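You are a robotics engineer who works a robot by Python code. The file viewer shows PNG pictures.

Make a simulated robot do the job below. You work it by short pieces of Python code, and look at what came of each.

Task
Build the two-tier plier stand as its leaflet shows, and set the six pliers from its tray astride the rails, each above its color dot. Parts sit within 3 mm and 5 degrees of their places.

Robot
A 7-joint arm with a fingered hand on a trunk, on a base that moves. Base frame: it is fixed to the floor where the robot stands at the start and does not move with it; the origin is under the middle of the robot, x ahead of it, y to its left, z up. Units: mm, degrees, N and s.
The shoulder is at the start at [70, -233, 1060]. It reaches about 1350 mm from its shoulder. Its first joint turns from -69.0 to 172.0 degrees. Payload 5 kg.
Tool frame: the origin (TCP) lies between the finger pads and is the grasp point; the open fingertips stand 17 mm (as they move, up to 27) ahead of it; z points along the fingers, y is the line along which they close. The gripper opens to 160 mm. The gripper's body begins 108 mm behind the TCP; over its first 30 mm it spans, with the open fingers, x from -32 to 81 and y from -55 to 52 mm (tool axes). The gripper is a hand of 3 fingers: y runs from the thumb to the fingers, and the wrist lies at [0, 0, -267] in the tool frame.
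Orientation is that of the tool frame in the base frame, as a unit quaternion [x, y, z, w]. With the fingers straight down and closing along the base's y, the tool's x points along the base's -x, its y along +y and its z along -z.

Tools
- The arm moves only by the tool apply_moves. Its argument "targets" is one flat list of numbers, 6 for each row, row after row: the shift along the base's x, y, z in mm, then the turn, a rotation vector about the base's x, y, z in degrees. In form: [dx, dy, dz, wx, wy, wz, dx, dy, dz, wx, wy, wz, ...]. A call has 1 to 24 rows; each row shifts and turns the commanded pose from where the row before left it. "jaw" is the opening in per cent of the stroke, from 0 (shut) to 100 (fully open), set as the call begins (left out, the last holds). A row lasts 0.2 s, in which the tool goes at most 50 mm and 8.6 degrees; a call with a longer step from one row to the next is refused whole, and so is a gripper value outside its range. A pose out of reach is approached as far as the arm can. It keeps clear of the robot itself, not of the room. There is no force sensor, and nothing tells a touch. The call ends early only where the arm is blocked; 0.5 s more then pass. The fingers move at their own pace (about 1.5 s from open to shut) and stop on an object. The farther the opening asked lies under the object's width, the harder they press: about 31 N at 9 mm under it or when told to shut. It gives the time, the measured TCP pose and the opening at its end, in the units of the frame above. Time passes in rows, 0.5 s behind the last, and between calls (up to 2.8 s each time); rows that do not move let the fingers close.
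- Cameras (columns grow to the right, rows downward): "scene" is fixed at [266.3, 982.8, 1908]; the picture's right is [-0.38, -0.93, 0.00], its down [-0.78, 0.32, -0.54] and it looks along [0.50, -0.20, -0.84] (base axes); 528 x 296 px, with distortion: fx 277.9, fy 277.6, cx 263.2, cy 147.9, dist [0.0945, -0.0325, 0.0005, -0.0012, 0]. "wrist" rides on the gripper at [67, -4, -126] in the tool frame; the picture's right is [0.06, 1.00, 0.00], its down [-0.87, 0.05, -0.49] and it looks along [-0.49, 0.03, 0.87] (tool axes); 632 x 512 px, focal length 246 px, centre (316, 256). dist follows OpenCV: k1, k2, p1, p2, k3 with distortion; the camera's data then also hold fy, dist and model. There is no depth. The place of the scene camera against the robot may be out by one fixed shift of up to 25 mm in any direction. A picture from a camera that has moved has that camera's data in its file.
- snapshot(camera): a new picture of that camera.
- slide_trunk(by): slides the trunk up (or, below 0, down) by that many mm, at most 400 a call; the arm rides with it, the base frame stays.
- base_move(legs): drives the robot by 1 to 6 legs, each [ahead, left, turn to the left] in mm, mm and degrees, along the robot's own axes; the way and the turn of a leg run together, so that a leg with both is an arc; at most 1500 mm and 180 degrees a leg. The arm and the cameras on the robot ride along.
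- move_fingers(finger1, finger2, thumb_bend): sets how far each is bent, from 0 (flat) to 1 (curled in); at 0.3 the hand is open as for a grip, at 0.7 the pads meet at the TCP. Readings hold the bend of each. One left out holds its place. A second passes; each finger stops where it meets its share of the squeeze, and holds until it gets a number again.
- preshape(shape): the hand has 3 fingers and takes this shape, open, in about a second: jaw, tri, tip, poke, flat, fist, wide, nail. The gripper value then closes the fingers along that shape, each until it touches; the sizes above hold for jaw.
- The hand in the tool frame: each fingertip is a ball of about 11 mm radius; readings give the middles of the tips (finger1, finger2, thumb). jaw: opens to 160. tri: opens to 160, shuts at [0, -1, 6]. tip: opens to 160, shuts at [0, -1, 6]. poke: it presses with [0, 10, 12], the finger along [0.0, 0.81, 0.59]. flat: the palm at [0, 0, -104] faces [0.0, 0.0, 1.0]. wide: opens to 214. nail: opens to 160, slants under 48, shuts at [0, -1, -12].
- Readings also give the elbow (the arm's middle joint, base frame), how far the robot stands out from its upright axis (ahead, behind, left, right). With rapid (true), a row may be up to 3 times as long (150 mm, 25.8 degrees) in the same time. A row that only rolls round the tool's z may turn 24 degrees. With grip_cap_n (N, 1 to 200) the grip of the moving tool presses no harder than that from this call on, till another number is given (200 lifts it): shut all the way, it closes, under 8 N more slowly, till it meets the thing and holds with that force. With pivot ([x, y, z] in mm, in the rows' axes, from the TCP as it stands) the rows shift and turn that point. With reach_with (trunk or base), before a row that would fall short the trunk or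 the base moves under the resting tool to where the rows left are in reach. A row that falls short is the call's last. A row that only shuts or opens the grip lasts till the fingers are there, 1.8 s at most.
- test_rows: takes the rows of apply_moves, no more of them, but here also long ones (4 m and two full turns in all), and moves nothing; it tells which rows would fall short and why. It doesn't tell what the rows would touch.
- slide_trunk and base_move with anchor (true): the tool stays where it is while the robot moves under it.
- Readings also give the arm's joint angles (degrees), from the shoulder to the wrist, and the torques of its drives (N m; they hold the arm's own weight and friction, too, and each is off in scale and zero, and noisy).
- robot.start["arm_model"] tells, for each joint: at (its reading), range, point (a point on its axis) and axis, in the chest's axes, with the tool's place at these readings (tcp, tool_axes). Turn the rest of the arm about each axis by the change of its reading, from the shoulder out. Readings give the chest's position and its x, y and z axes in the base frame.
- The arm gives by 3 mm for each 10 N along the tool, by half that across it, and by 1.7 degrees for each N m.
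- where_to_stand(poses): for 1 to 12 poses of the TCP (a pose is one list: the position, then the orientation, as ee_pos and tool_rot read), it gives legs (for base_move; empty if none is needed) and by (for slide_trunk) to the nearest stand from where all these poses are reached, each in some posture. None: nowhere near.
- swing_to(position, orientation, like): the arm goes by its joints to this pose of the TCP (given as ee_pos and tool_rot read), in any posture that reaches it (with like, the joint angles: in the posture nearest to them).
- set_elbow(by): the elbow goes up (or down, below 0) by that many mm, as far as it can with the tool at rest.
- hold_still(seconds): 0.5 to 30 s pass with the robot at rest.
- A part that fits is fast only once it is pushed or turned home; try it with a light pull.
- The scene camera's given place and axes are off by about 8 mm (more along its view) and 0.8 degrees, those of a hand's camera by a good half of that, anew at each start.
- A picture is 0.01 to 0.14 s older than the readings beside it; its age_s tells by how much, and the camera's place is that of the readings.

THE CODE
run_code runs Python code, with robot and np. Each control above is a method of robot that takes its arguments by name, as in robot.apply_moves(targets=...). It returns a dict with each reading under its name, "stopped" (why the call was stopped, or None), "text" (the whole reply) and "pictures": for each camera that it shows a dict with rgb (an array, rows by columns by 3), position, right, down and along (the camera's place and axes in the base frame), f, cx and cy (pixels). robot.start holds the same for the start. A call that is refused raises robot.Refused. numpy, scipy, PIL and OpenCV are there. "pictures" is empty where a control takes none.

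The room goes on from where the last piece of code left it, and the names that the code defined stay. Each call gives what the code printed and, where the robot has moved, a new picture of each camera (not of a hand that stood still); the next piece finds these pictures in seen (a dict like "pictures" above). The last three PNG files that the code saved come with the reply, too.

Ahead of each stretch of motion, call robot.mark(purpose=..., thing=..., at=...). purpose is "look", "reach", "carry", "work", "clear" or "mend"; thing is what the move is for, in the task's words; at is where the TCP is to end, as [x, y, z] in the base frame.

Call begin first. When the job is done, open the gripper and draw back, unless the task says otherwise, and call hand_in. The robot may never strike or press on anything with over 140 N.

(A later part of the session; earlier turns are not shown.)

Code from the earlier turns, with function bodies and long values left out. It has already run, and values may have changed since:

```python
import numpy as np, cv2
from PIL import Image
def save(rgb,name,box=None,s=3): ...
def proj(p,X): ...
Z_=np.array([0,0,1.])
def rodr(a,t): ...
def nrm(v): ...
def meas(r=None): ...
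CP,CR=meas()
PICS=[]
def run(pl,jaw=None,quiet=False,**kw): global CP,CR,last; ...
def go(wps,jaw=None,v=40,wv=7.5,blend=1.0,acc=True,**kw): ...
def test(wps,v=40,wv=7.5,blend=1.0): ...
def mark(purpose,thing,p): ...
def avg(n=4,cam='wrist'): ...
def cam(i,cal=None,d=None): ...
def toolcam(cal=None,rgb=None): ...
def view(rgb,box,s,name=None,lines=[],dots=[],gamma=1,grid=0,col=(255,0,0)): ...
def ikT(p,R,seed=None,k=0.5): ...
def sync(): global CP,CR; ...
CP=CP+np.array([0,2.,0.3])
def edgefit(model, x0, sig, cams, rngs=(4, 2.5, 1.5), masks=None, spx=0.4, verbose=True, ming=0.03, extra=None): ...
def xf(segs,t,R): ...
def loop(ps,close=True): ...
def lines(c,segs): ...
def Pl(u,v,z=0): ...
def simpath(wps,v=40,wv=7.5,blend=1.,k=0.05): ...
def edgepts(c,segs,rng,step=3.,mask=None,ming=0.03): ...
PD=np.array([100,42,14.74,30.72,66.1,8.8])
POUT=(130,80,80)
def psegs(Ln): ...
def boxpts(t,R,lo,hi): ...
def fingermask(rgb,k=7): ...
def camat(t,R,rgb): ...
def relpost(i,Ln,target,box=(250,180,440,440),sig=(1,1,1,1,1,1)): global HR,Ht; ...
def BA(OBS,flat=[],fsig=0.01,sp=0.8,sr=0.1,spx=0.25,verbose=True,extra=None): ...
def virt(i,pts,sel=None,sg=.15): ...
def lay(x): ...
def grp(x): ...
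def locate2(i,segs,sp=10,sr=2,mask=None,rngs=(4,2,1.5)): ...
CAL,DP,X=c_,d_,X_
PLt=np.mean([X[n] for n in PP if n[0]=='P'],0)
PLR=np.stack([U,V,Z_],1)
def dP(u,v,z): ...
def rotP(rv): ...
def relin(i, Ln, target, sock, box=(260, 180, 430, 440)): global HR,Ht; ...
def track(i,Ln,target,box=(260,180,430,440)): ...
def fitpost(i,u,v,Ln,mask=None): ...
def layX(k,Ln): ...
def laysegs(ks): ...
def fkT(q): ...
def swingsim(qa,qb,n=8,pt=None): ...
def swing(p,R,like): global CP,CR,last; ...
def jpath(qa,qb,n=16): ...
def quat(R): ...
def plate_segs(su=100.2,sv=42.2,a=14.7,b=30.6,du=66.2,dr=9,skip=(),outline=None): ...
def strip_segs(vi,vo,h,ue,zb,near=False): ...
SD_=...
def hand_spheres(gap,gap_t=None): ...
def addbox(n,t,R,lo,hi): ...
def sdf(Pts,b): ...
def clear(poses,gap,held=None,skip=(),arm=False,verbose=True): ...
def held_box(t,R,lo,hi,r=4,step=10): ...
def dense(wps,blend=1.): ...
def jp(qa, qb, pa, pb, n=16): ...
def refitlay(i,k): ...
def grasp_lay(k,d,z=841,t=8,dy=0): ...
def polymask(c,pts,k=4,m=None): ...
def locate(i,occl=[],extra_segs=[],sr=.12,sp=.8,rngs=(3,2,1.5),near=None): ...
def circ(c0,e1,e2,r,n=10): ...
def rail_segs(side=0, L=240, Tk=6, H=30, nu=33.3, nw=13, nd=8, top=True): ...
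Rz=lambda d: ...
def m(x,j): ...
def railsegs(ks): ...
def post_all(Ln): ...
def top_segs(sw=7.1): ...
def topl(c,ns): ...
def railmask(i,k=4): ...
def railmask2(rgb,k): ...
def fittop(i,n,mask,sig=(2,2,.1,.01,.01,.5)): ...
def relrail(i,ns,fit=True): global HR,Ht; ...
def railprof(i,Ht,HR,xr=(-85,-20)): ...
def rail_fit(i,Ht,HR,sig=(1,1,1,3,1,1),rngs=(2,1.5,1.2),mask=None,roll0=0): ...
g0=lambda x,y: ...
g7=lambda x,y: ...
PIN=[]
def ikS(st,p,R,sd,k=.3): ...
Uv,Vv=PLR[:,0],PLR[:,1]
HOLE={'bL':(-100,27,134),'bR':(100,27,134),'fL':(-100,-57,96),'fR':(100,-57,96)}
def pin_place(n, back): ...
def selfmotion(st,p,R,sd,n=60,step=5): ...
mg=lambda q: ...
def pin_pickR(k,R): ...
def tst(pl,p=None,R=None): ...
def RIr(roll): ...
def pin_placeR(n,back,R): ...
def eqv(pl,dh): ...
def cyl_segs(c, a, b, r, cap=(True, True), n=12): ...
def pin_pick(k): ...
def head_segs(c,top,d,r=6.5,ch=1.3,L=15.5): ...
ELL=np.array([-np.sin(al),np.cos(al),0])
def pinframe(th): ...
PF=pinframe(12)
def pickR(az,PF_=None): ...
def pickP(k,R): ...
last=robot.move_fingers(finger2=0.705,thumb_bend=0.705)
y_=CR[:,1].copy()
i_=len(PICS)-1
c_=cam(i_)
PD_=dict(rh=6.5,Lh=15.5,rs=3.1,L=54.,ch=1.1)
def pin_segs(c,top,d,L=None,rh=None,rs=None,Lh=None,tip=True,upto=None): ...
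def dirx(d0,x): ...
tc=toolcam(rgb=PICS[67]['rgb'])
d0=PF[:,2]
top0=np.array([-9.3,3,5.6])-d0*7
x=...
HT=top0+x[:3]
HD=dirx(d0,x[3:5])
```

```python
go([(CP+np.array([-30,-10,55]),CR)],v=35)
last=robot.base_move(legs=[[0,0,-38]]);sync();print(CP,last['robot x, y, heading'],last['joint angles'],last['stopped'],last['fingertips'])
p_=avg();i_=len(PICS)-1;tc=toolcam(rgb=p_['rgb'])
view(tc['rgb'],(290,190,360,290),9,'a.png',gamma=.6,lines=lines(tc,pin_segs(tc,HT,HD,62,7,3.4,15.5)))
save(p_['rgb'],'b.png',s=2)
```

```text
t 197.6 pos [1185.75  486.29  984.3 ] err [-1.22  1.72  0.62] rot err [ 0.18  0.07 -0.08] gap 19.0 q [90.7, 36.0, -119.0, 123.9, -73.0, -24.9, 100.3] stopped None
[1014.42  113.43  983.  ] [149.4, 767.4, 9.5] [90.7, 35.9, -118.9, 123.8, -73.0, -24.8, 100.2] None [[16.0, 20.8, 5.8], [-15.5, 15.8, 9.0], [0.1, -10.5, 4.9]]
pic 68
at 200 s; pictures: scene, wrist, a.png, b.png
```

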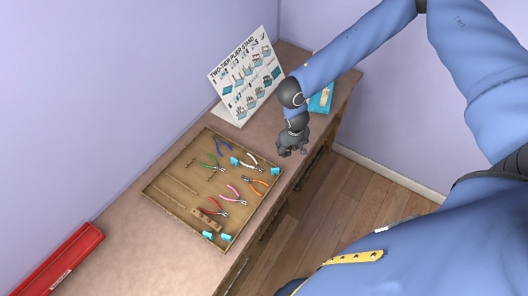

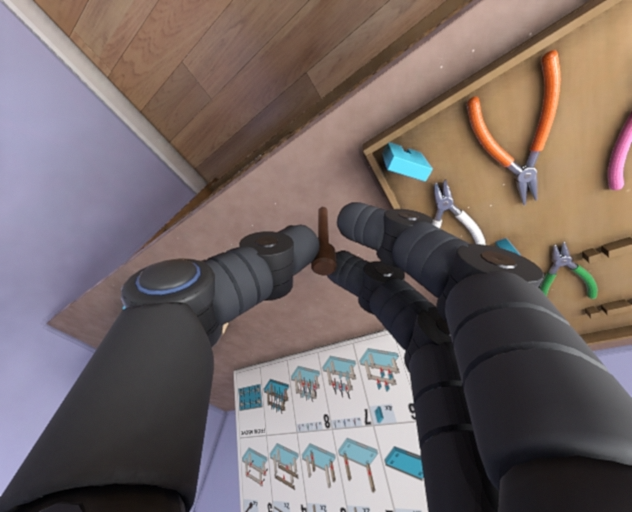

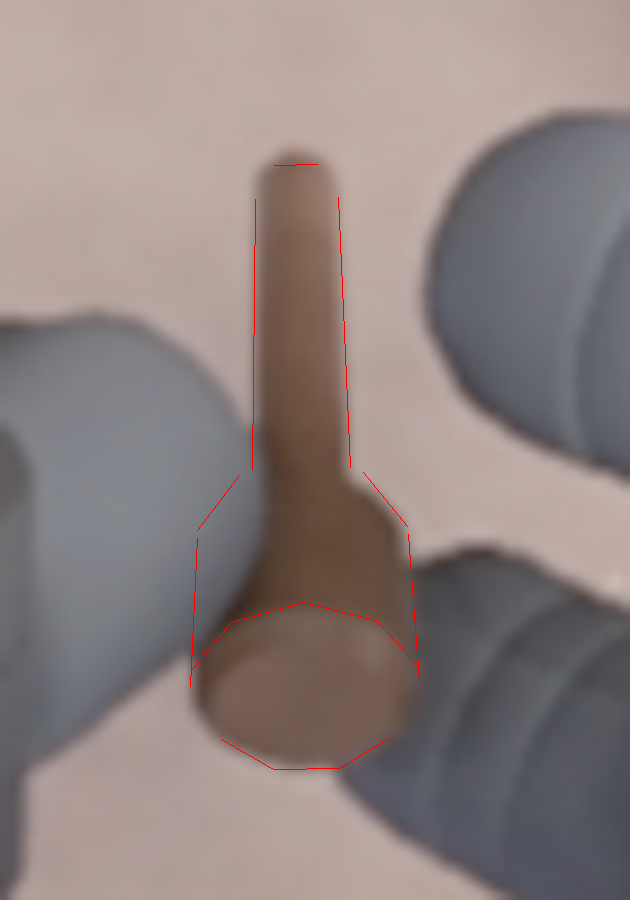

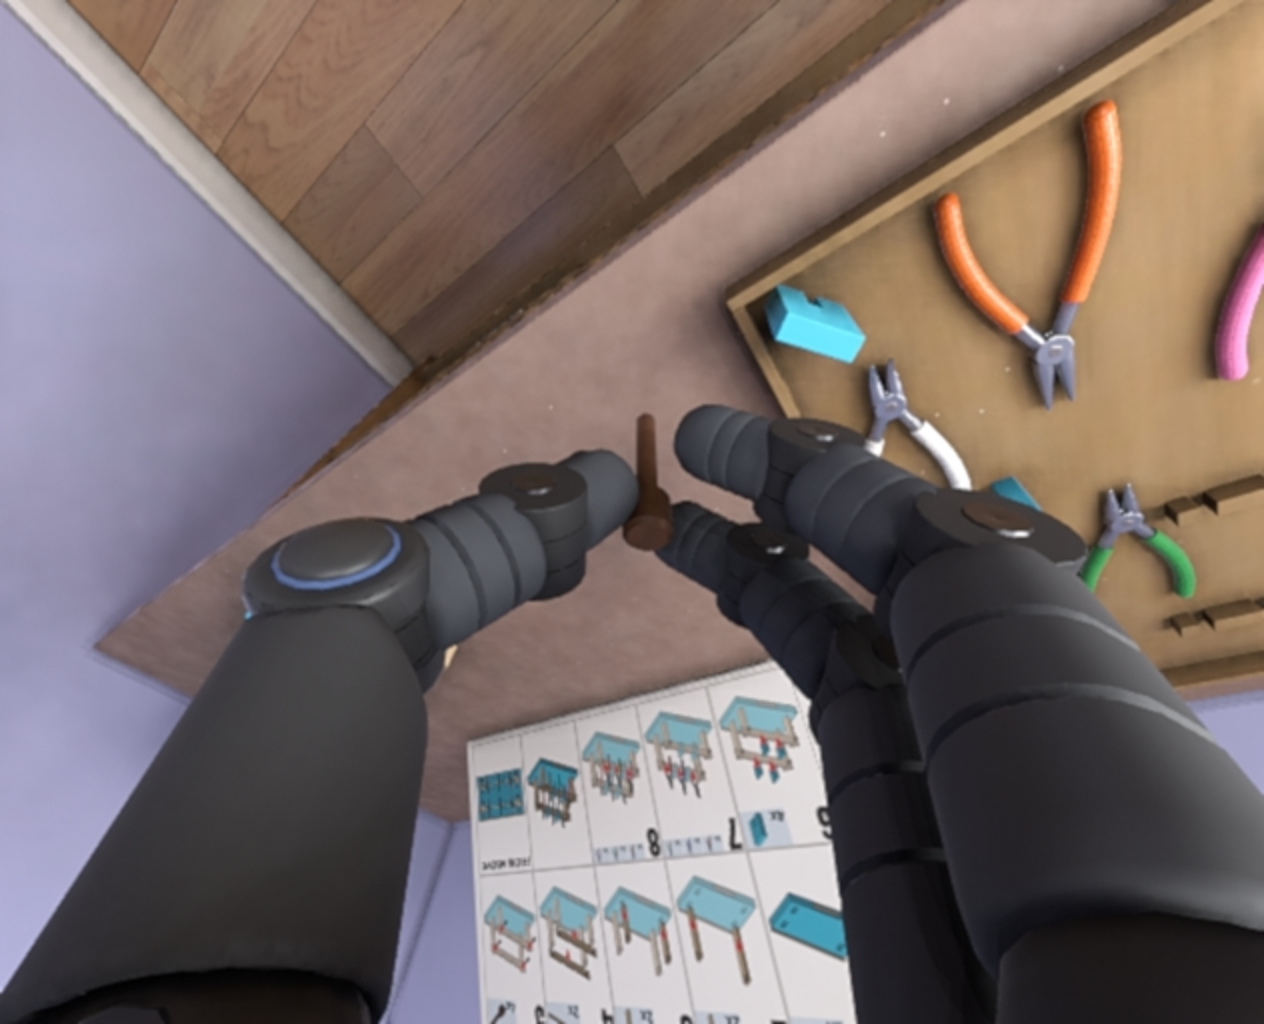

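```python
PD_.update(rh=6.9,rs=3.4,L=57.,ch=1.2)
def fitpin(i,HT,HD,sig=(1,1,.7,4,4),rngs=(3,2,1.5),tip=True,upto=None,mask=None):
    tc=toolcam(rgb=PICS[i]['rgb'])
    x=edgefit(lambda x,j:pin_segs(tc,HT+x[:3],dirx(HD,x[3:5]),tip=tip,upto=upto),np.zeros(5),sig,[tc],rngs,ming=.015,masks=[mask])
    a,d=HT+x[:3],dirx(HD,x[3:5]);print('pin top',a,'dir',d.round(3),'tip',a+d*PD_['L']);return a,d
HT,HD=fitpin(68,HT,dirx(HD,[4,0]))
view(tc['rgb'],(290,190,360,290),9,'a.png',gamma=.6,lines=lines(tc,pin_segs(tc,HT,HD)),dots=[edgefit.E[0][:,1:]])
def insR(HD,roll=0):
    l_=nrm(ELL-HD*(ELL@HD));F_=np.stack([np.cross(l_,HD),l_,HD],1);W=np.stack([PLR[:,2],Uv,Vv],1)
    return rodr(Vv,np.radians(roll))@W@F_.T
def insP(n,gap,R,off=(0,0,0)): return Pl(*(np.array(HOLE[n])+off))-Vv*gap-R@(HT+HD*PD_['L'])
def swingpath(pe,Re,seed,via=None,n=10,p0=None,R0_=None,qa=None):
    p0=CP if p0 is None else p0;qa=np.array(last['joint angles']) if qa is None else qa
    qb,e,ps=ikT(pe,Re,seed,.3);print('qb',qb.round(),round(e,1))
    Rs=[R for _,R in jp(qa,qb,p0,pe,n)];Rs[-1]=Re
    via=(p0+pe)/2 if via is None else np.array(via,float);cp=2*via-(p0+pe)/2
    return [((1-f)**2*p0+2*f*(1-f)*cp+f*f*pe,R) for f,R in zip(np.linspace(0,1,n+1)[1:],Rs)]
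Ri=insR(HD);print(Ri.round(2))
wps=swingpath(insP('fL',60,Ri),Ri,[40,70,-85,70,20,40,135])+[(insP('fL',15,Ri),Ri)]
hp=lambda:np.array([[*(HT+HD*s_),4] for s_ in np.arange(15,57,6)])
clear(dense(wps),12,hp());test(wps,45,8);sp=simpath(wps,45,8);print(sp[::3].round())
```

```text
fit [-0.06  0.02 -0.37 -3.91 -0.05] sd [0.33 0.11 0.54 0.9  0.2 ] n 37 med 0.12
pin top [-10.17   3.6   -1.79] dir [0.19 0.   0.98] tip [ 0.51  3.73 54.2 ]
[[ 0.03  0.3   0.95]
 [ 0.47 -0.84  0.25]
 [ 0.88  0.44 -0.17]]
qb [ 18.  75. -69.  78.  34.  40. 137.] 0.0
clear 76 {'fL': (17.0, 75, 'held'), 'rF': (29.0, 75, 'held')}
21 every row is in reach
fingertips at the last pose, as now bent (base frame): [[981.0, 306.0, 975.0], [987.0, 297.0, 946.0], [962.0, 315.0, 948.0]]
[[  90.   38. -118.  123.  -71.  -23.   99.    0.]
 [  88.   51. -114.  119.  -62.  -11.   94.    0.]
 [  83.   62. -110.  112.  -53.    3.   95.    0.]
 [  77.   70. -107.  106.  -42.   17.  100.    0.]
 [  68.   76. -104.  100.  -25.   29.  111.    0.]
 [  55.   80. -101.   95.    3.   35.  128.    0.]
 [  39.   77.  -97.   82.   39.   36.  143.    0.]]
at 200 s; pictures: scene, wrist, a.png
```

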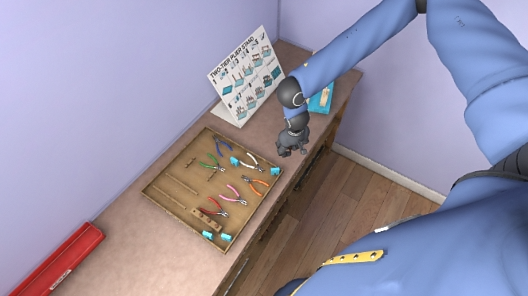

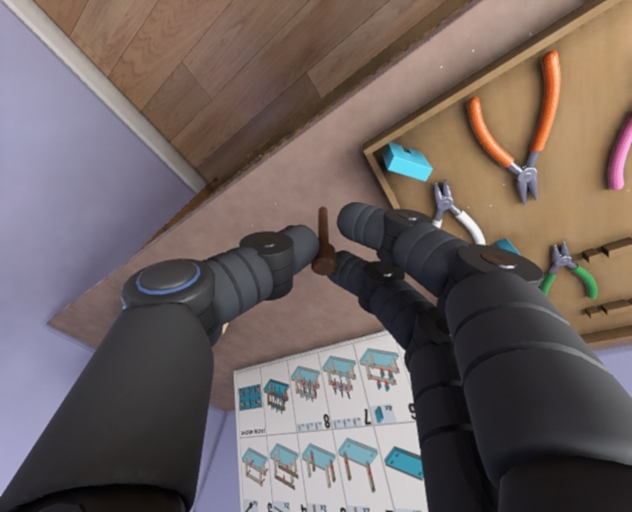

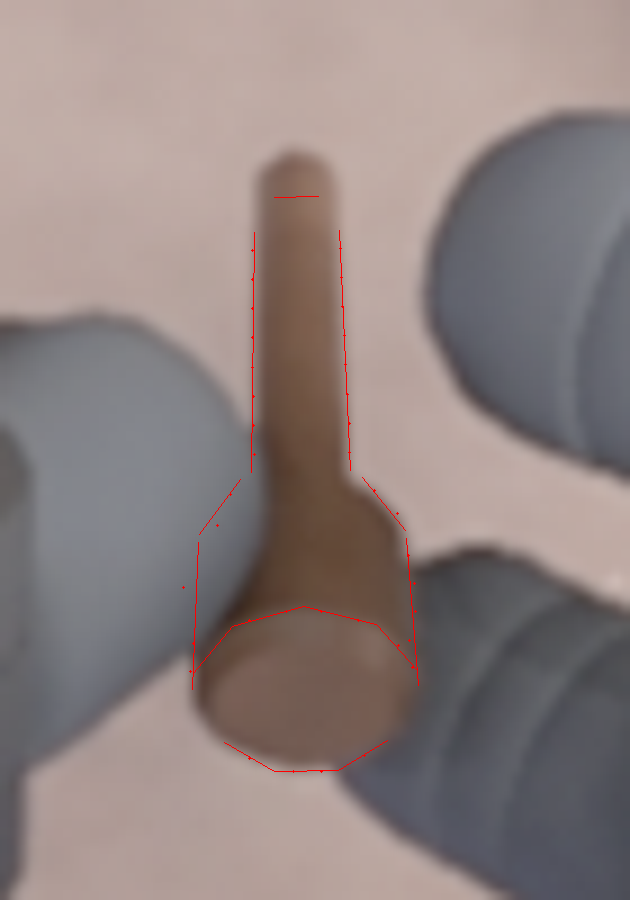

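```python
PD_['L']=58.
def fixpitch(HT,HD,vtip):
    tc=toolcam()
    def vv(a):
        d=dirx(HD,[a,0]);w=tc['position']-HT;w=nrm(w-d*(w@d));return proj(tc,HT+d*PD_['L']+w*2.4)[0,1]-vtip
    from scipy.optimize import brentq
    return dirx(HD,[brentq(vv,-25,25),0])
HT=HT+nrm(toolcam()['position']-HT)*1.2
HD=fixpitch(HT,HD,206.4);print(HT,HD.round(3))
Ri=insR(HD)
wps=swingpath(insP('fL',60,Ri),Ri,[40,70,-85,70,20,40,135])+[(insP('fL',15,Ri),Ri)]
clear(dense(wps),12,hp())
go(wps,v=45,wv=8)
p_=avg();i_=len(PICS)-1;c_=cam(i_);tc=toolcam(rgb=p_['rgb']);print(last['fingertips'])
def hole_segs(n,r=4.1):
    u,v,z=HOLE[n];return circ(Pl(u,v,z),Uv,PLR[:,2],r,10)
def face_segs(n,depth=45):
    u,v,z=HOLE[n];return loop([Pl(u-7,v,z-depth),Pl(u-7,v,z+10),Pl(u+7,v,z+10),Pl(u+7,v,z-depth)],False)
view(c_['rgb'],(270,150,390,290),7,'a.png',gamma=.7,lines=lines(tc,pin_segs(tc,HT,HD))+lines(c_,hole_segs('fL')+face_segs('fL')))
save(p_['rgb'],'b.png',s=2)
```

```text
[-9.53  3.52 -2.8 ] [0.24 0.   0.97]
qb [ 20.  76. -71.  81.  32.  37. 136.] 0.0
clear 75 {'fL': (18.0, 74, 'held'), 'rF': (30.0, 74, 'held')}
t 204.1 pos [ 967.32 -298.96  952.6 ] err [-2.83 -1.94  0.95] rot err [ 0.21 -0.21 -0.33] gap 19.0 q [46.4, 75.3, -103.0, 81.7, 39.9, 30.7, 141.7] stopped None
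pic 69
[[16.0, 20.8, 5.8], [-15.5, 15.8, 9.0], [1.0, -10.7, 3.7]]
at 204 s; pictures: scene, wrist, a.png, b.png
```

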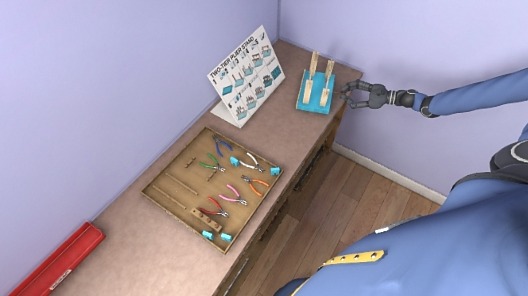

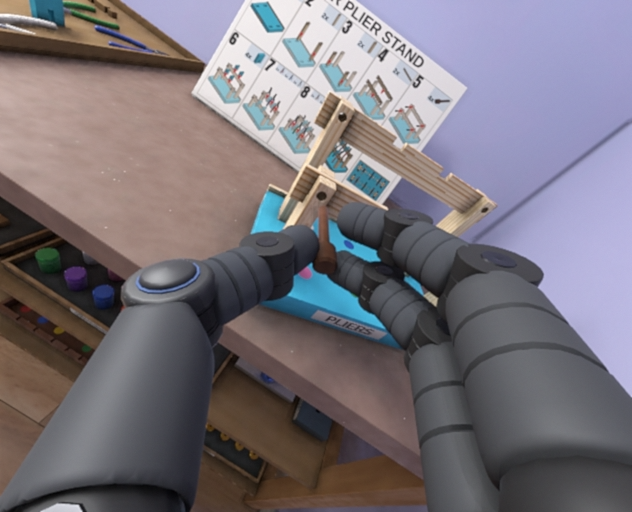

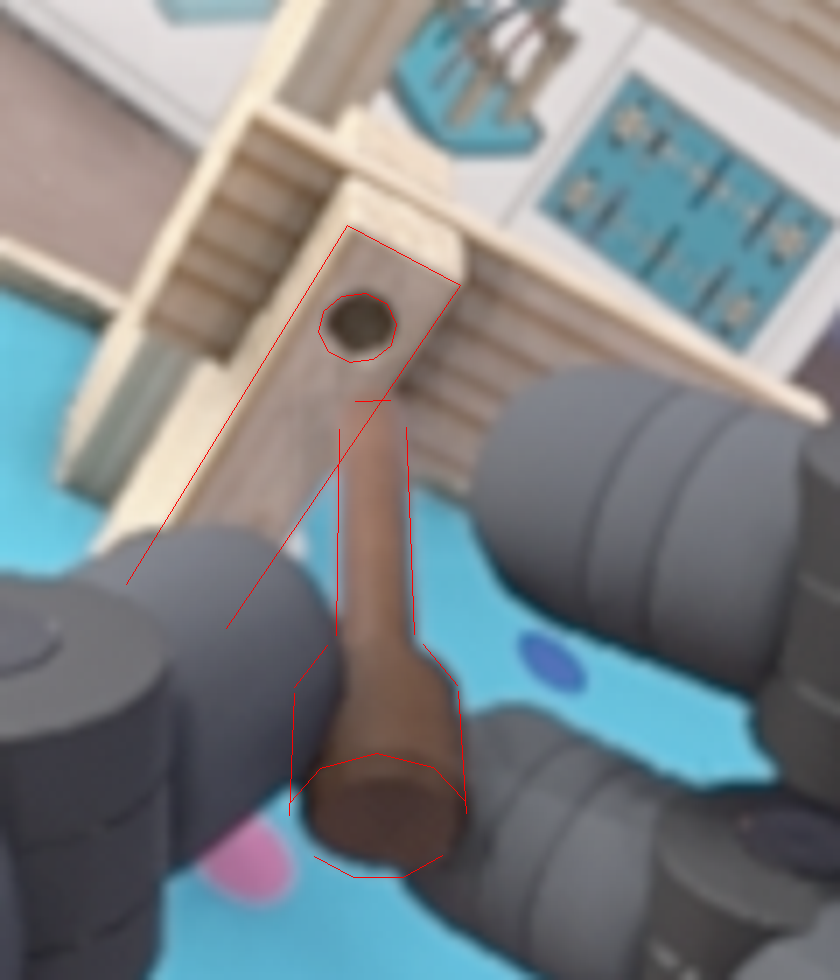

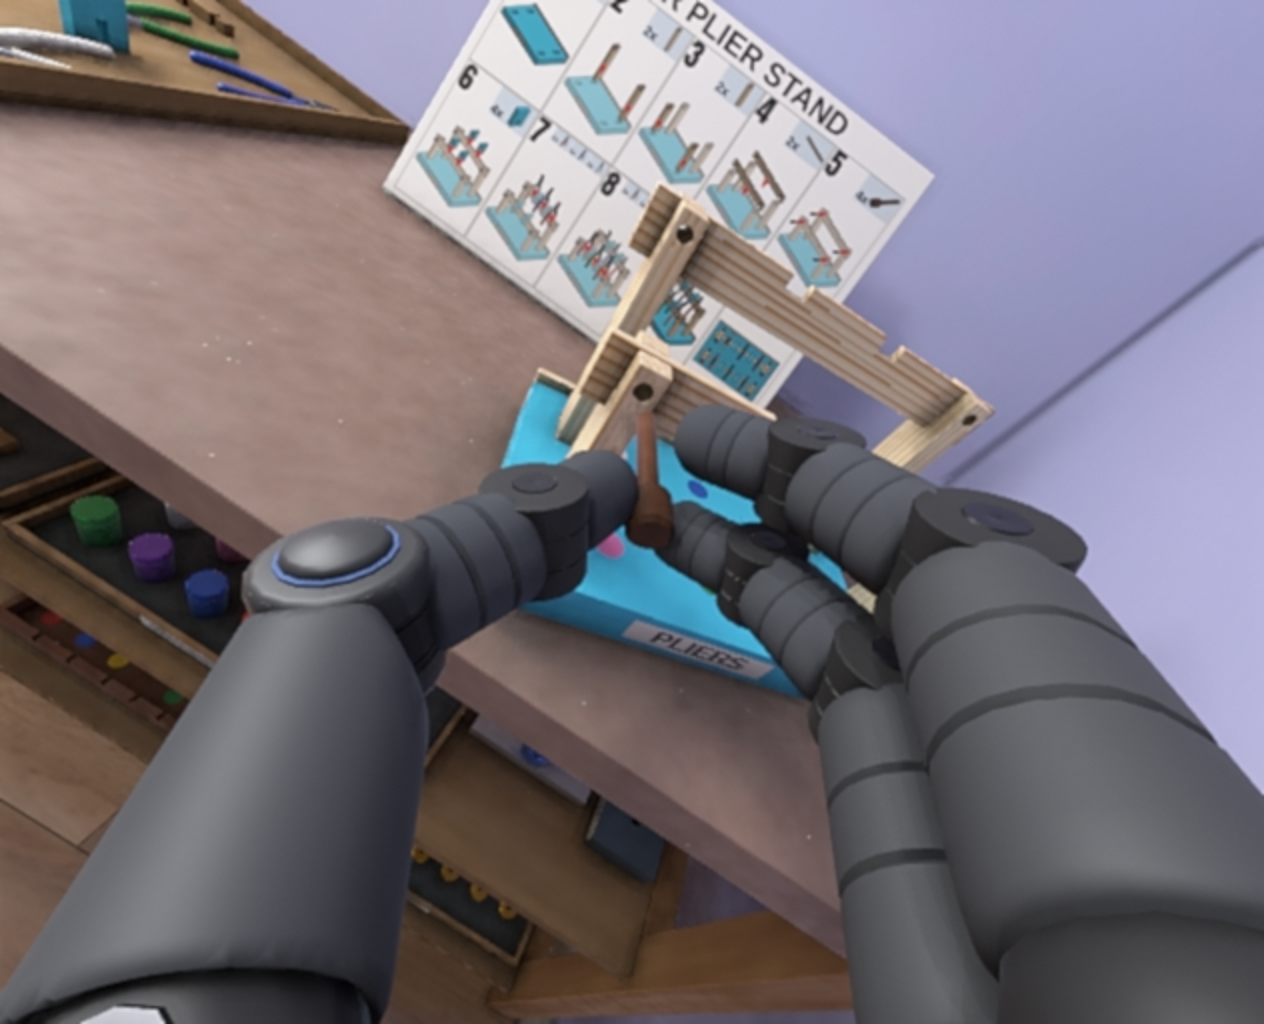

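```python
ims=[view(PICS[i]['rgb'],(305,185,345,285),9,gamma=.8,grid=10) for i in(68,69)]
g=PICS[69]['rgb'].astype(float);ch_=np.clip((g[...,0]-g[...,2])/(g[...,0]+1)*500,0,255).astype(np.uint8)
ims.append(view(np.dstack([ch_]*3),(305,185,345,285),9,grid=10))
Image.fromarray(np.hstack(ims)).save('a.png')
x=edgefit(lambda x,j:xf(hole_segs('fL',x[2]),dP(x[0],0,x[1]),np.eye(3)),[0,0,4],[2,2,.5],[c_],(2,1.5))
print(proj(c_,Pl(*HOLE['fL'])+dP(x[0],0,x[1])))
t_,R_=meas();print('tip rel',(t_+R_@(HT+HD*58)-Pl(*HOLE['fL']))@PLR)
```

```text
fit [0.03 0.83 3.94] sd [0.21 0.17 0.13] n 7 med 0.05
[[321.16 195.61]]
tip rel [  1.17 -18.32   1.19]
at 204 s; pictures: a.png
```

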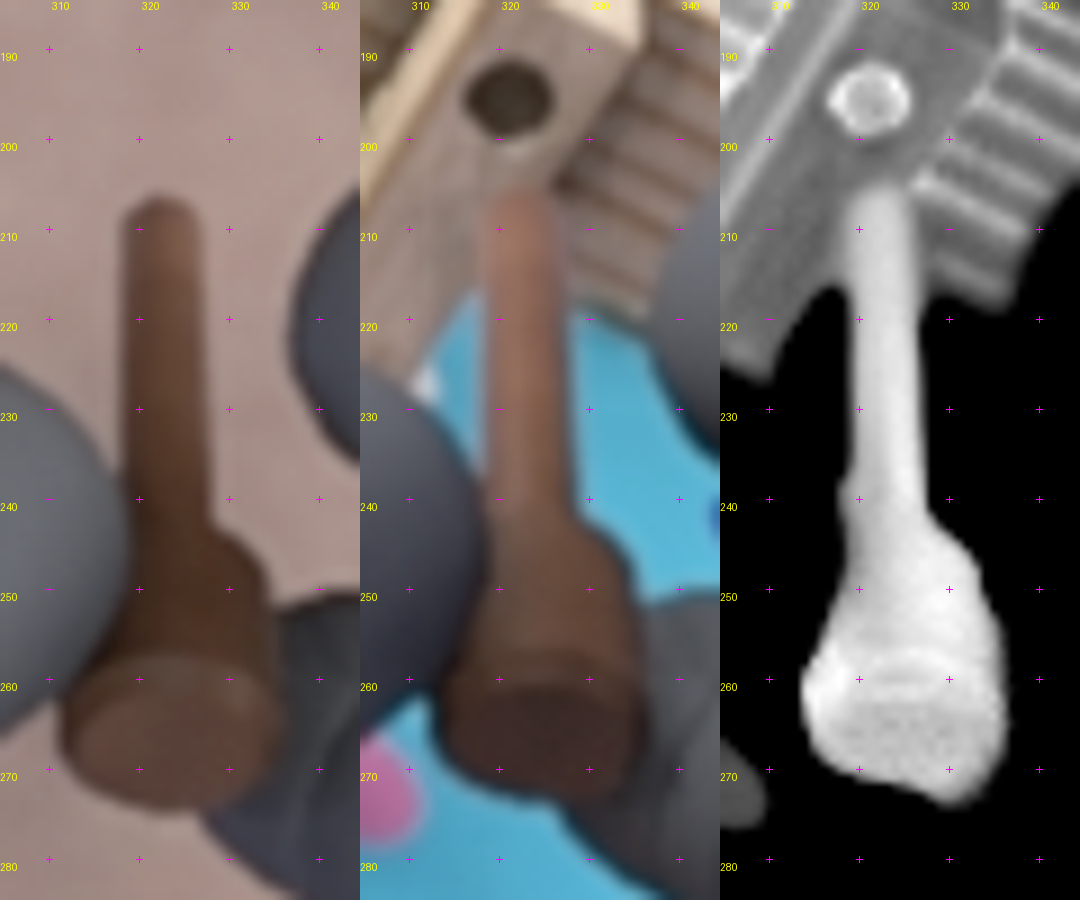

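```python
def pinshift(du,dv):
    global HT
    tc=toolcam();D=(HT+HD*58-tc['position'])@tc['along'];HT=HT+(tc['right']*du+tc['down']*dv)*D/tc['f']
pinshift(-.4,-.8)
def tiprel(n,off=(0,0,0)):
    t_,R_=meas();return (t_+R_@(HT+HD*PD_['L'])-Pl(*(np.array(HOLE[n])+off)))@PLR
def pinpic(n,off=(0,0,0),name='a.png'):
    p_=avg();i_=len(PICS)-1;c_=cam(i_);tc=toolcam(rgb=p_['rgb']);tp=HT+HD*PD_['L'];u,v=proj(tc,tp)[0].round().astype(int)
    box=(u-22,v-30,u+22,v+75)
    e1=nrm(np.cross(HD,[0,1,0]));e2=np.cross(HD,e1)
    a=view(p_['rgb'],box,9,gamma=.8,grid=10)
    b=view(p_['rgb'],box,9,gamma=.8,lines=lines(tc,pin_segs(tc,HT,HD)+circ(tp,e1,e2,2.4,8))+lines(c_,xf(hole_segs(n)+face_segs(n),dP(*off),np.eye(3))))
    Image.fromarray(np.hstack([a,b])).save(name);print('tip rel',tiprel(n,off),'tips',last['fingertips'],'tq',last['joint torques'])
off=np.array([0,0,.8])
d_=np.array([0,-4,0])-tiprel('fL',off)
go([(CP+dP(*d_),CR)],v=8)
pinpic('fL',off)
```

```text
t 205.2 pos [ 982.5  -293.16  951.7 ] err [-0.53 -1.48  0.66] rot err [ 0.17 -0.06 -0.1 ] gap 19.0 q [46.7, 74.6, -102.6, 82.0, 38.8, 29.7, 141.2] stopped None
pic 70
tip rel [ 0.13 -1.67 -0.44] tips [[16.0, 20.8, 5.8], [-15.5, 15.8, 9.0], [1.0, -10.7, 3.7]] tq [22.61, 33.05, 13.43, 0.78, 3.66, -0.24, 0.05]
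at 205 s; pictures: scene, wrist, a.png
```

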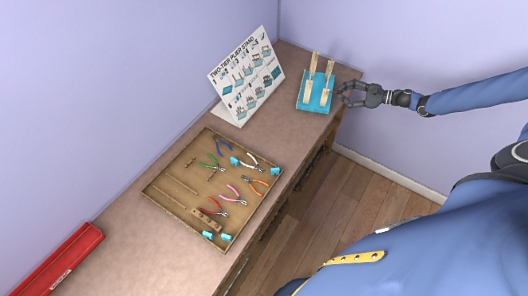

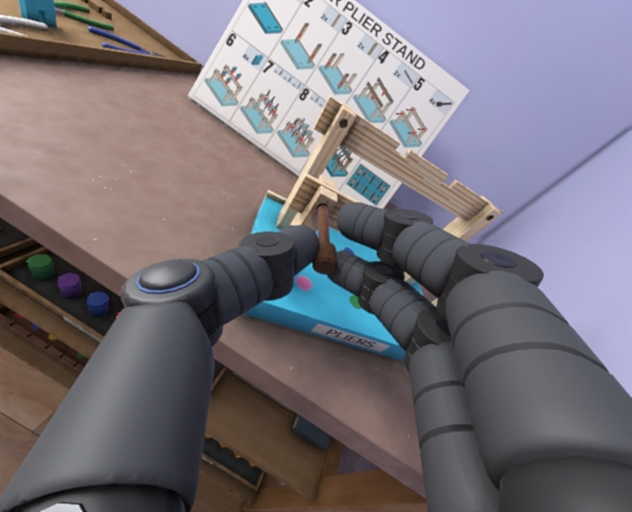

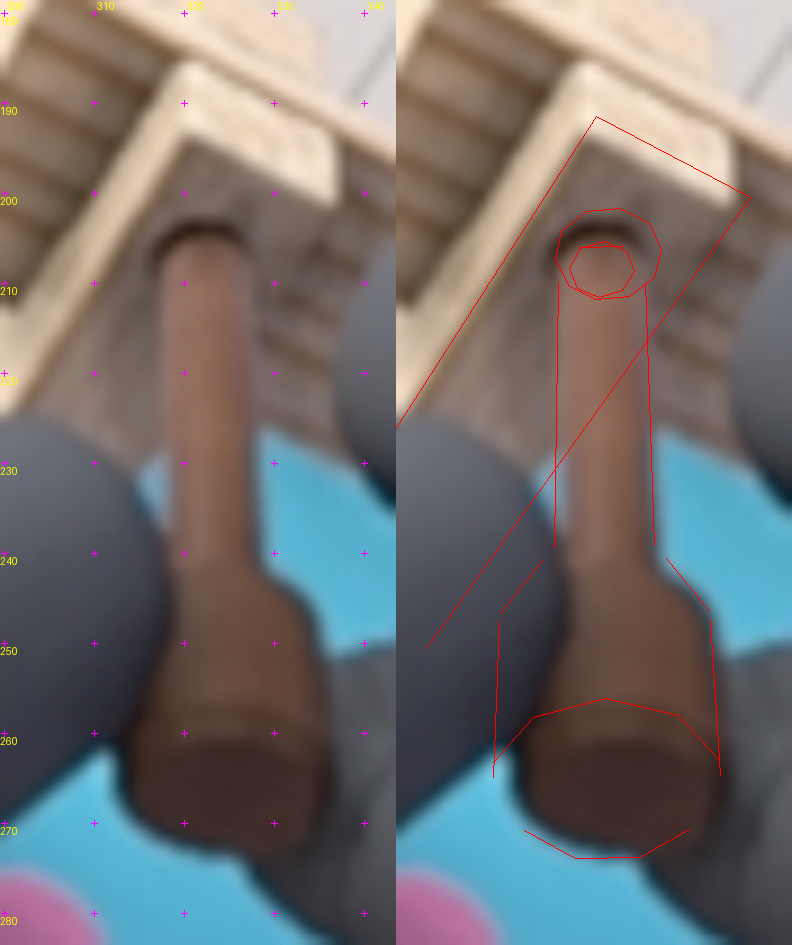

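```python
mark('work','a pin',CP+Vv*43)
b_=CP-CR[:,1]*.4
run([(b_+Vv*s_,CR) for s_ in(1.5,3.5,6,10,15)])
pinpic('fL',off)
```

```text
t 206.7 pos [ 997.86 -286.74  952.5 ] err [ 0.82 -0.44  1.64] rot err [ 0.23 -0.09 -0.17] gap 19.0 q [47.2, 73.9, -102.2, 82.3, 37.6, 28.8, 140.6] stopped None
pic 71
tip rel [-0.7  14.94  0.4 ] tips [[16.0, 20.8, 5.8], [-15.0, 15.0, 8.1], [1.0, -10.7, 3.7]] tq [21.75, 32.75, 13.28, 1.47, 3.89, 0.06, 0.25]
at 207 s; pictures: scene, wrist, a.png
```

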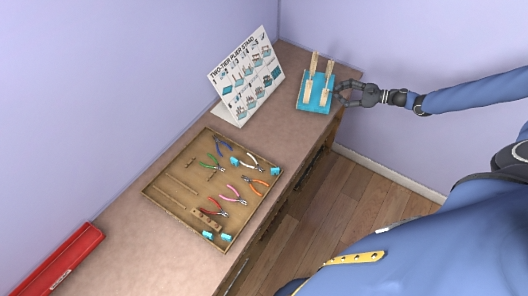

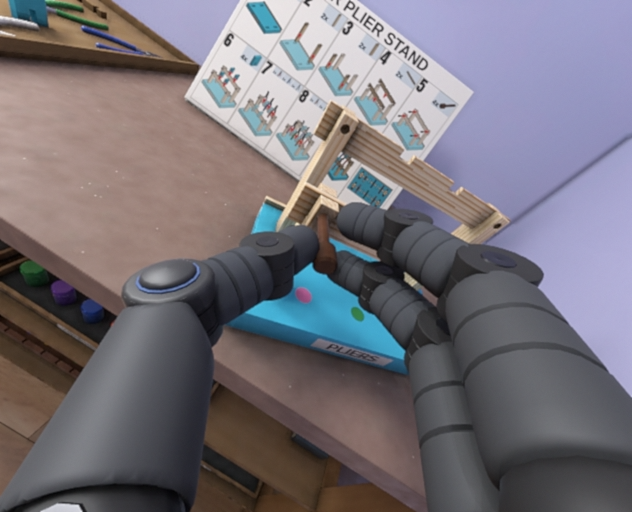

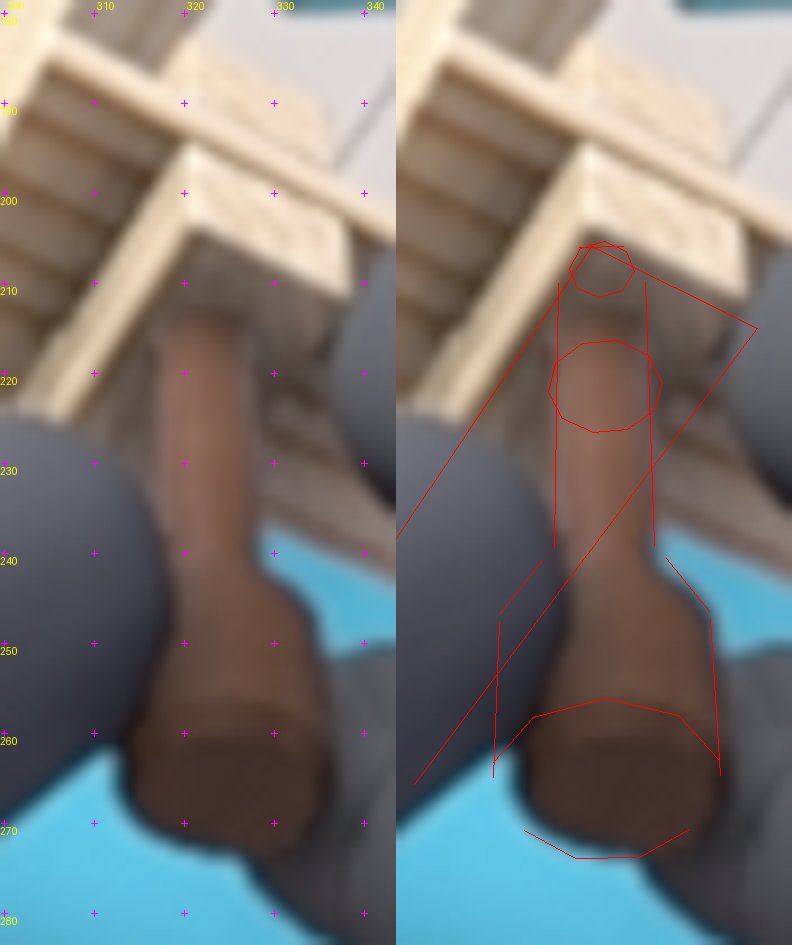

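```python
def standsegs():
    s_=[]
    for n in('bL','bR'): s_+=hole_segs(n,4)+face_segs(n,40)
    s_+=xf(rail_segs(0)[:0],PLt,PLR)
    s_+=[(Pl(a,39,144),Pl(b,39,144)) for a,b in((-90,-42),(-25,25),(42,90))]
    s_+=[(Pl(a,-80,0),Pl(b,-80,0)) for a,b in((-130,-80),(-80,-30),(-30,20))]+[(Pl(-130,0,0),Pl(-130,80,0))]
    for u in(-66.1,0): s_+=circ(Pl(u,-42,0),Uv,Vv,7,10)
    return s_
print(PD,POUT,SD_)
ims=[]
for i in(69,70,71):
    DP.pop(i,None);m_=fingermask(PICS[i]['rgb']);t_,R_=locate2(i,standsegs(),1.5,.2,m_,(2.5,1.5));c_=cam(i)
    print(i,'tip',(t_+R_@(HT+HD*58)-Pl(*HOLE['fL']))@PLR)
    x=edgefit(lambda x,j:xf(face_segs('fL',20)+[(Pl(-107,-57,106),Pl(-107,-45,106)),(Pl(-93,-57,106),Pl(-93,-45,106))],dP(x[0],x[1],0),np.eye(3)),[0,0],[2,3],[c_],(3,2,1.5),masks=[m_])
    ims.append(view(c_['rgb'],(240,90,420,370),3,lines=lines(c_,standsegs()+face_segs('fL'))))
Image.fromarray(np.hstack(ims)).save('a.png')
```

```text
[100.    42.    14.74  30.72  66.1    8.8 ] (130, 80, 80) [ 80.25  85.96   7.42 130.18 -26.6 ]
fit [ 1.52 -0.25 -0.99  0.14  0.16  0.36] sd [0.14 0.24 0.48 0.08 0.16 0.07] n 157 med 0.22
69 tip [  1.18 -16.27  -0.11]
fit [-0.04 -0.33] sd [0.12 0.31] n 26 med 0.26
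fit [ 0.61 -0.81  1.04  0.06  0.28  0.11] sd [0.13 0.19 0.41 0.07 0.15 0.06] n 174 med 0.24
70 tip [ 0.49 -1.6   1.16]
fit [0.54 0.72] sd [0.11 0.25] n 23 med 0.15
fit [-0.43 -0.49 -0.79  0.11  0.1   0.05] sd [0.14 0.16 0.33 0.08 0.14 0.06] n 188 med 0.31
71 tip [-0.32 13.98  0.7 ]
fit [-0.1   2.65] sd [0.12 0.25] n 17 med 0.12
at 207 s; pictures: a.png
```

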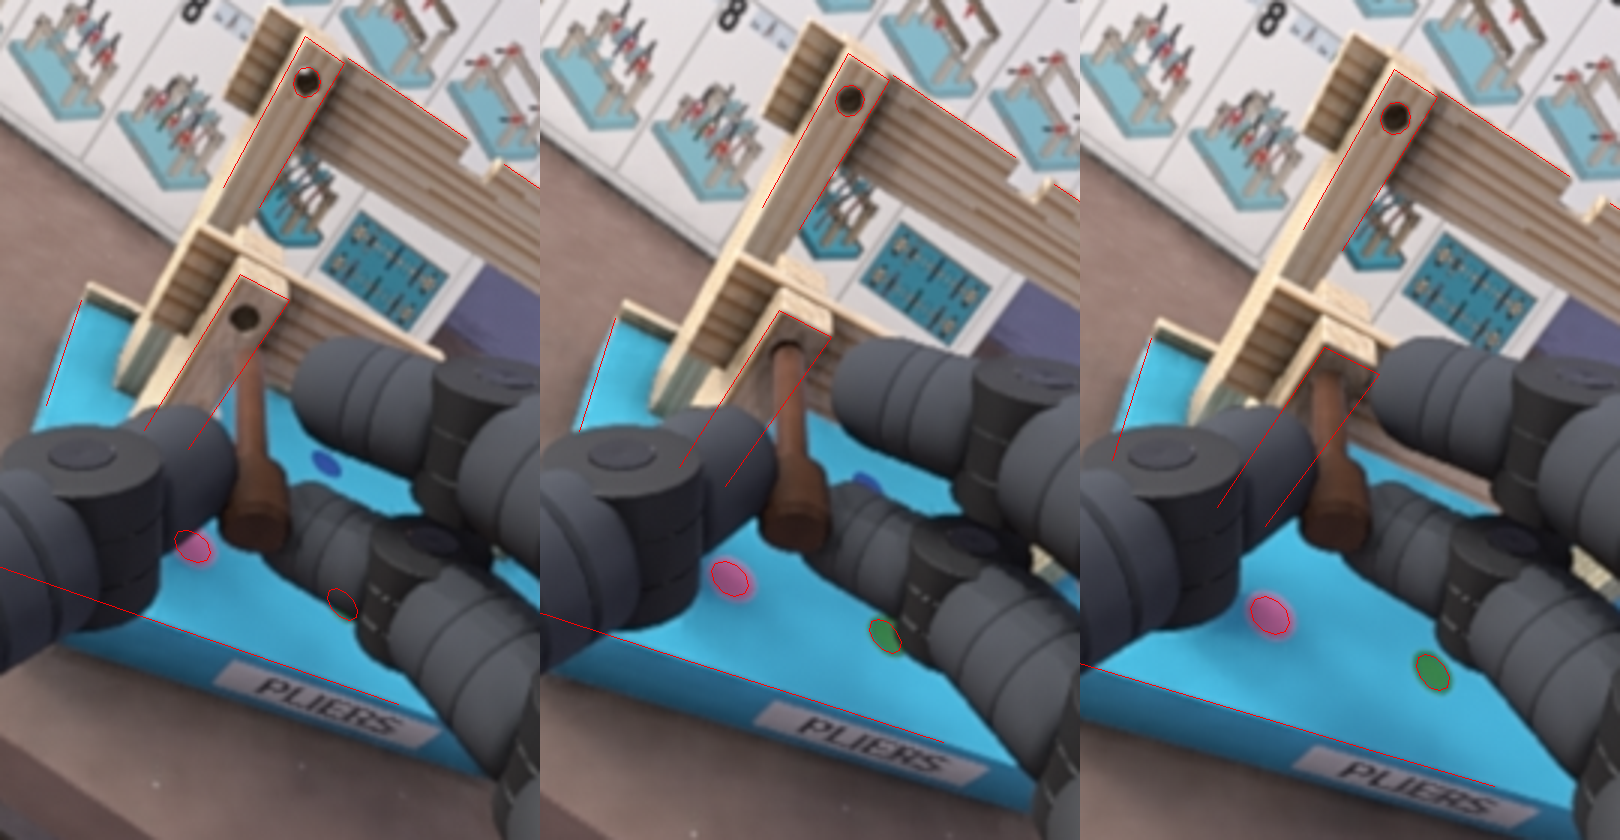

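```python
def standsegs(posts=('bL','bR')):
    s_=[]
    for n in posts: s_+=face_segs(n,40)
    s_+=[(Pl(a,39,144),Pl(b,39,144)) for a,b in((-90,-42),(-25,25),(42,90))] if len(posts) else []
    s_+=[(Pl(a,-80,0),Pl(a+26,-80,0)) for a in range(-130,130,26)]+[(Pl(-130,0,0),Pl(-130,80,0))]
    for u in(-66.1,0,66.1):
        for v in(-42,42): s_+=circ(Pl(u,v,0),Uv,Vv,8.8,10)
    return s_
def relchk(n,i=None,posts=('bL','bR')):
    i=len(PICS)-1 if i is None else i
    DP.pop(i,None);m_=fingermask(PICS[i]['rgb']);t_,R_=locate2(i,standsegs(posts),1.,.2,m_,(2.5,1.5));c_=cam(i);u,v,z=HOLE[n]
    x=edgefit(lambda x,j:xf(face_segs(n,20)+[(Pl(u-7,v,z+10),Pl(u-7,v+12,z+10)),(Pl(u+7,v,z+10),Pl(u+7,v+12,z+10))],dP(x[0],x[1],0),np.eye(3)),[0,0],[2,3],[c_],(3,2,1.5),masks=[m_],verbose=False)
    print(i,'tip vs nominal hole',(t_+R_@(HT+HD*58)-Pl(*HOLE[n]))@PLR,'post shift',x);return x
run([(CP+Vv*s_,CR) for s_ in(2,4,6)])
pinpic('fL',off);relchk('fL',71);relchk('fL')
```

```text
t 208.3 pos [1002.9 -285.6  952.5] err [ 0.21 -1.31  1.64] rot err [ 0.14 -0.09 -0.24] gap 19.0 q [47.4, 73.7, -102.0, 82.4, 37.1, 28.6, 140.4] stopped None
pic 72
tip rel [-0.01 20.06  0.39] tips [[16.0, 20.8, 5.8], [-15.0, 15.0, 8.1], [1.0, -10.7, 3.7]] tq [23.64, 31.16, 13.46, 2.08, 3.88, -0.01, 0.1]
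fit [-0.47 -0.21 -0.57  0.09  0.17 -0.  ] sd [0.12 0.15 0.27 0.06 0.11 0.06] n 183 med 0.14
71 tip vs nominal hole [-0.55 14.03  0.84] post shift [-0.24  3.01]
fit [-0.15 -0.14 -0.52  0.18  0.07  0.09] sd [0.12 0.14 0.25 0.06 0.11 0.06] n 182 med 0.16
72 tip vs nominal hole [-0.17 19.86  1.07] post shift [-0.04  2.45]
at 208 s; pictures: scene, wrist, a.png
```

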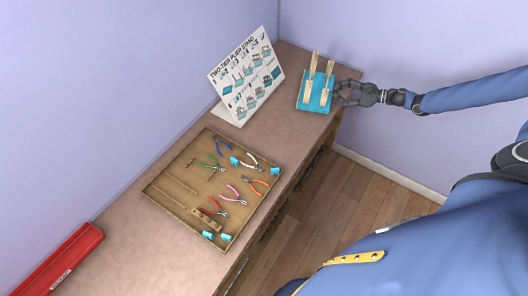

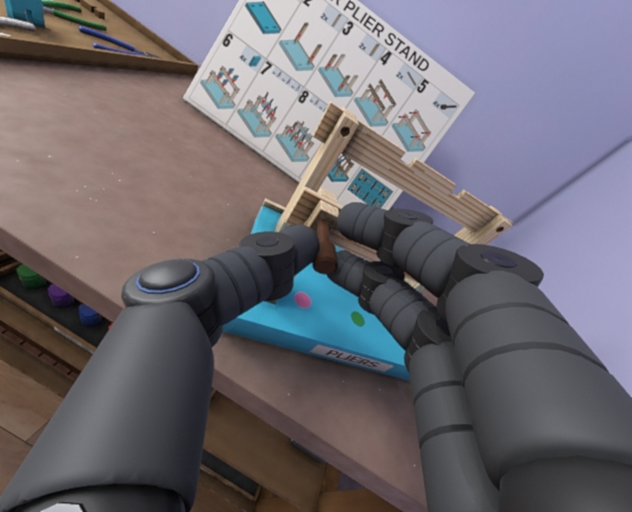

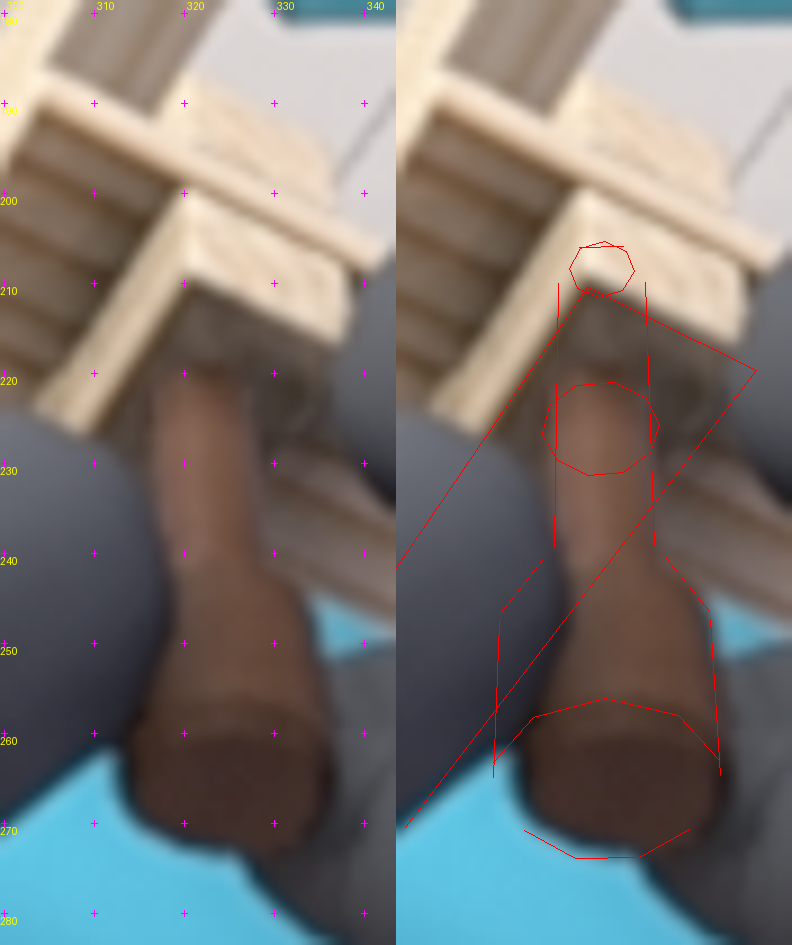

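```python
b_=CP.copy()
run([(b_+Vv*s_-Uv*.4*s_/24,CR) for s_ in(3,8,13,18,22,24)])
pinpic('fL',off);relchk('fL')
```

```text
t 209.9 pos [1023.74 -276.17  951.7 ] err [-1.43 -0.31  0.84] rot err [ 0.14 -0.09 -0.24] gap 19.0 q [47.8, 72.4, -101.3, 82.5, 35.7, 27.4, 139.7] stopped None
pic 73
tip rel [-1.9  42.86 -0.41] tips [[16.0, 20.8, 5.8], [-15.0, 15.0, 8.1], [1.0, -10.7, 3.7]] tq [25.12, 30.63, 14.02, 1.09, 3.82, -0.12, 0.16]
fit [-0.06 -1.29 -0.01  0.15  0.1   0.17] sd [0.12 0.1  0.19 0.05 0.1  0.05] n 188 med 0.14
73 tip vs nominal hole [-1.05 42.41  0.26] post shift [-0.78  3.07]
at 210 s; pictures: scene, wrist, a.png
```

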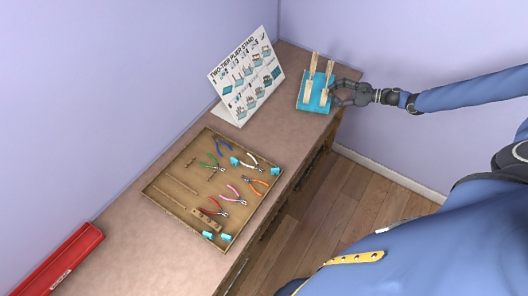

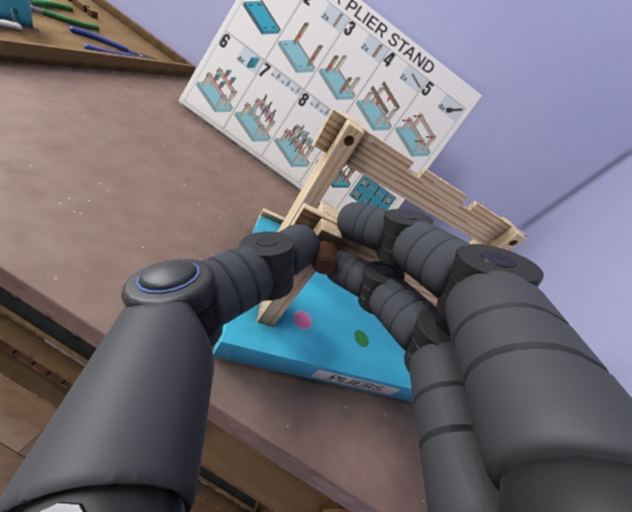

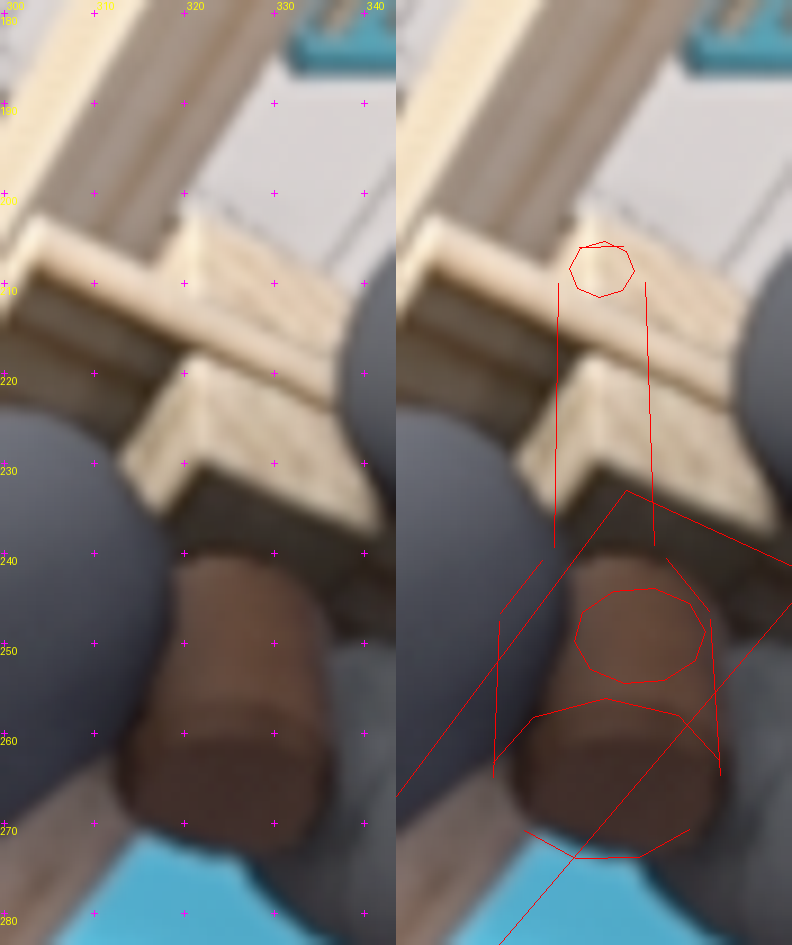

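```python
b_=CP.copy()
run([(b_+Vv*s_,CR) for s_ in(2,3.5,4.5)])
pinpic('fL',off);relchk('fL')
```

```text
t 210.8 pos [1029.11 -275.26  950.5 ] err [-0.3  -0.9  -0.36] rot err [ 0.14 -0.09 -0.24] gap 19.0 q [48.0, 72.2, -101.2, 82.5, 35.4, 27.2, 139.6] stopped None
pic 74
tip rel [-0.96 48.22 -1.61] tips [[16.0, 20.8, 5.8], [-15.0, 15.0, 8.1], [1.0, -10.7, 3.7]] tq [26.26, 30.73, 13.44, 2.75, 3.82, -0.01, 0.17]
fit [-1.49 -1.2   0.5   0.2   0.12  0.16] sd [0.12 0.1  0.18 0.05 0.1  0.05] n 188 med 0.15
74 tip vs nominal hole [-0.69 46.48  0.29] post shift [-0.61  3.22]
at 211 s; pictures: scene, wrist, a.png
```

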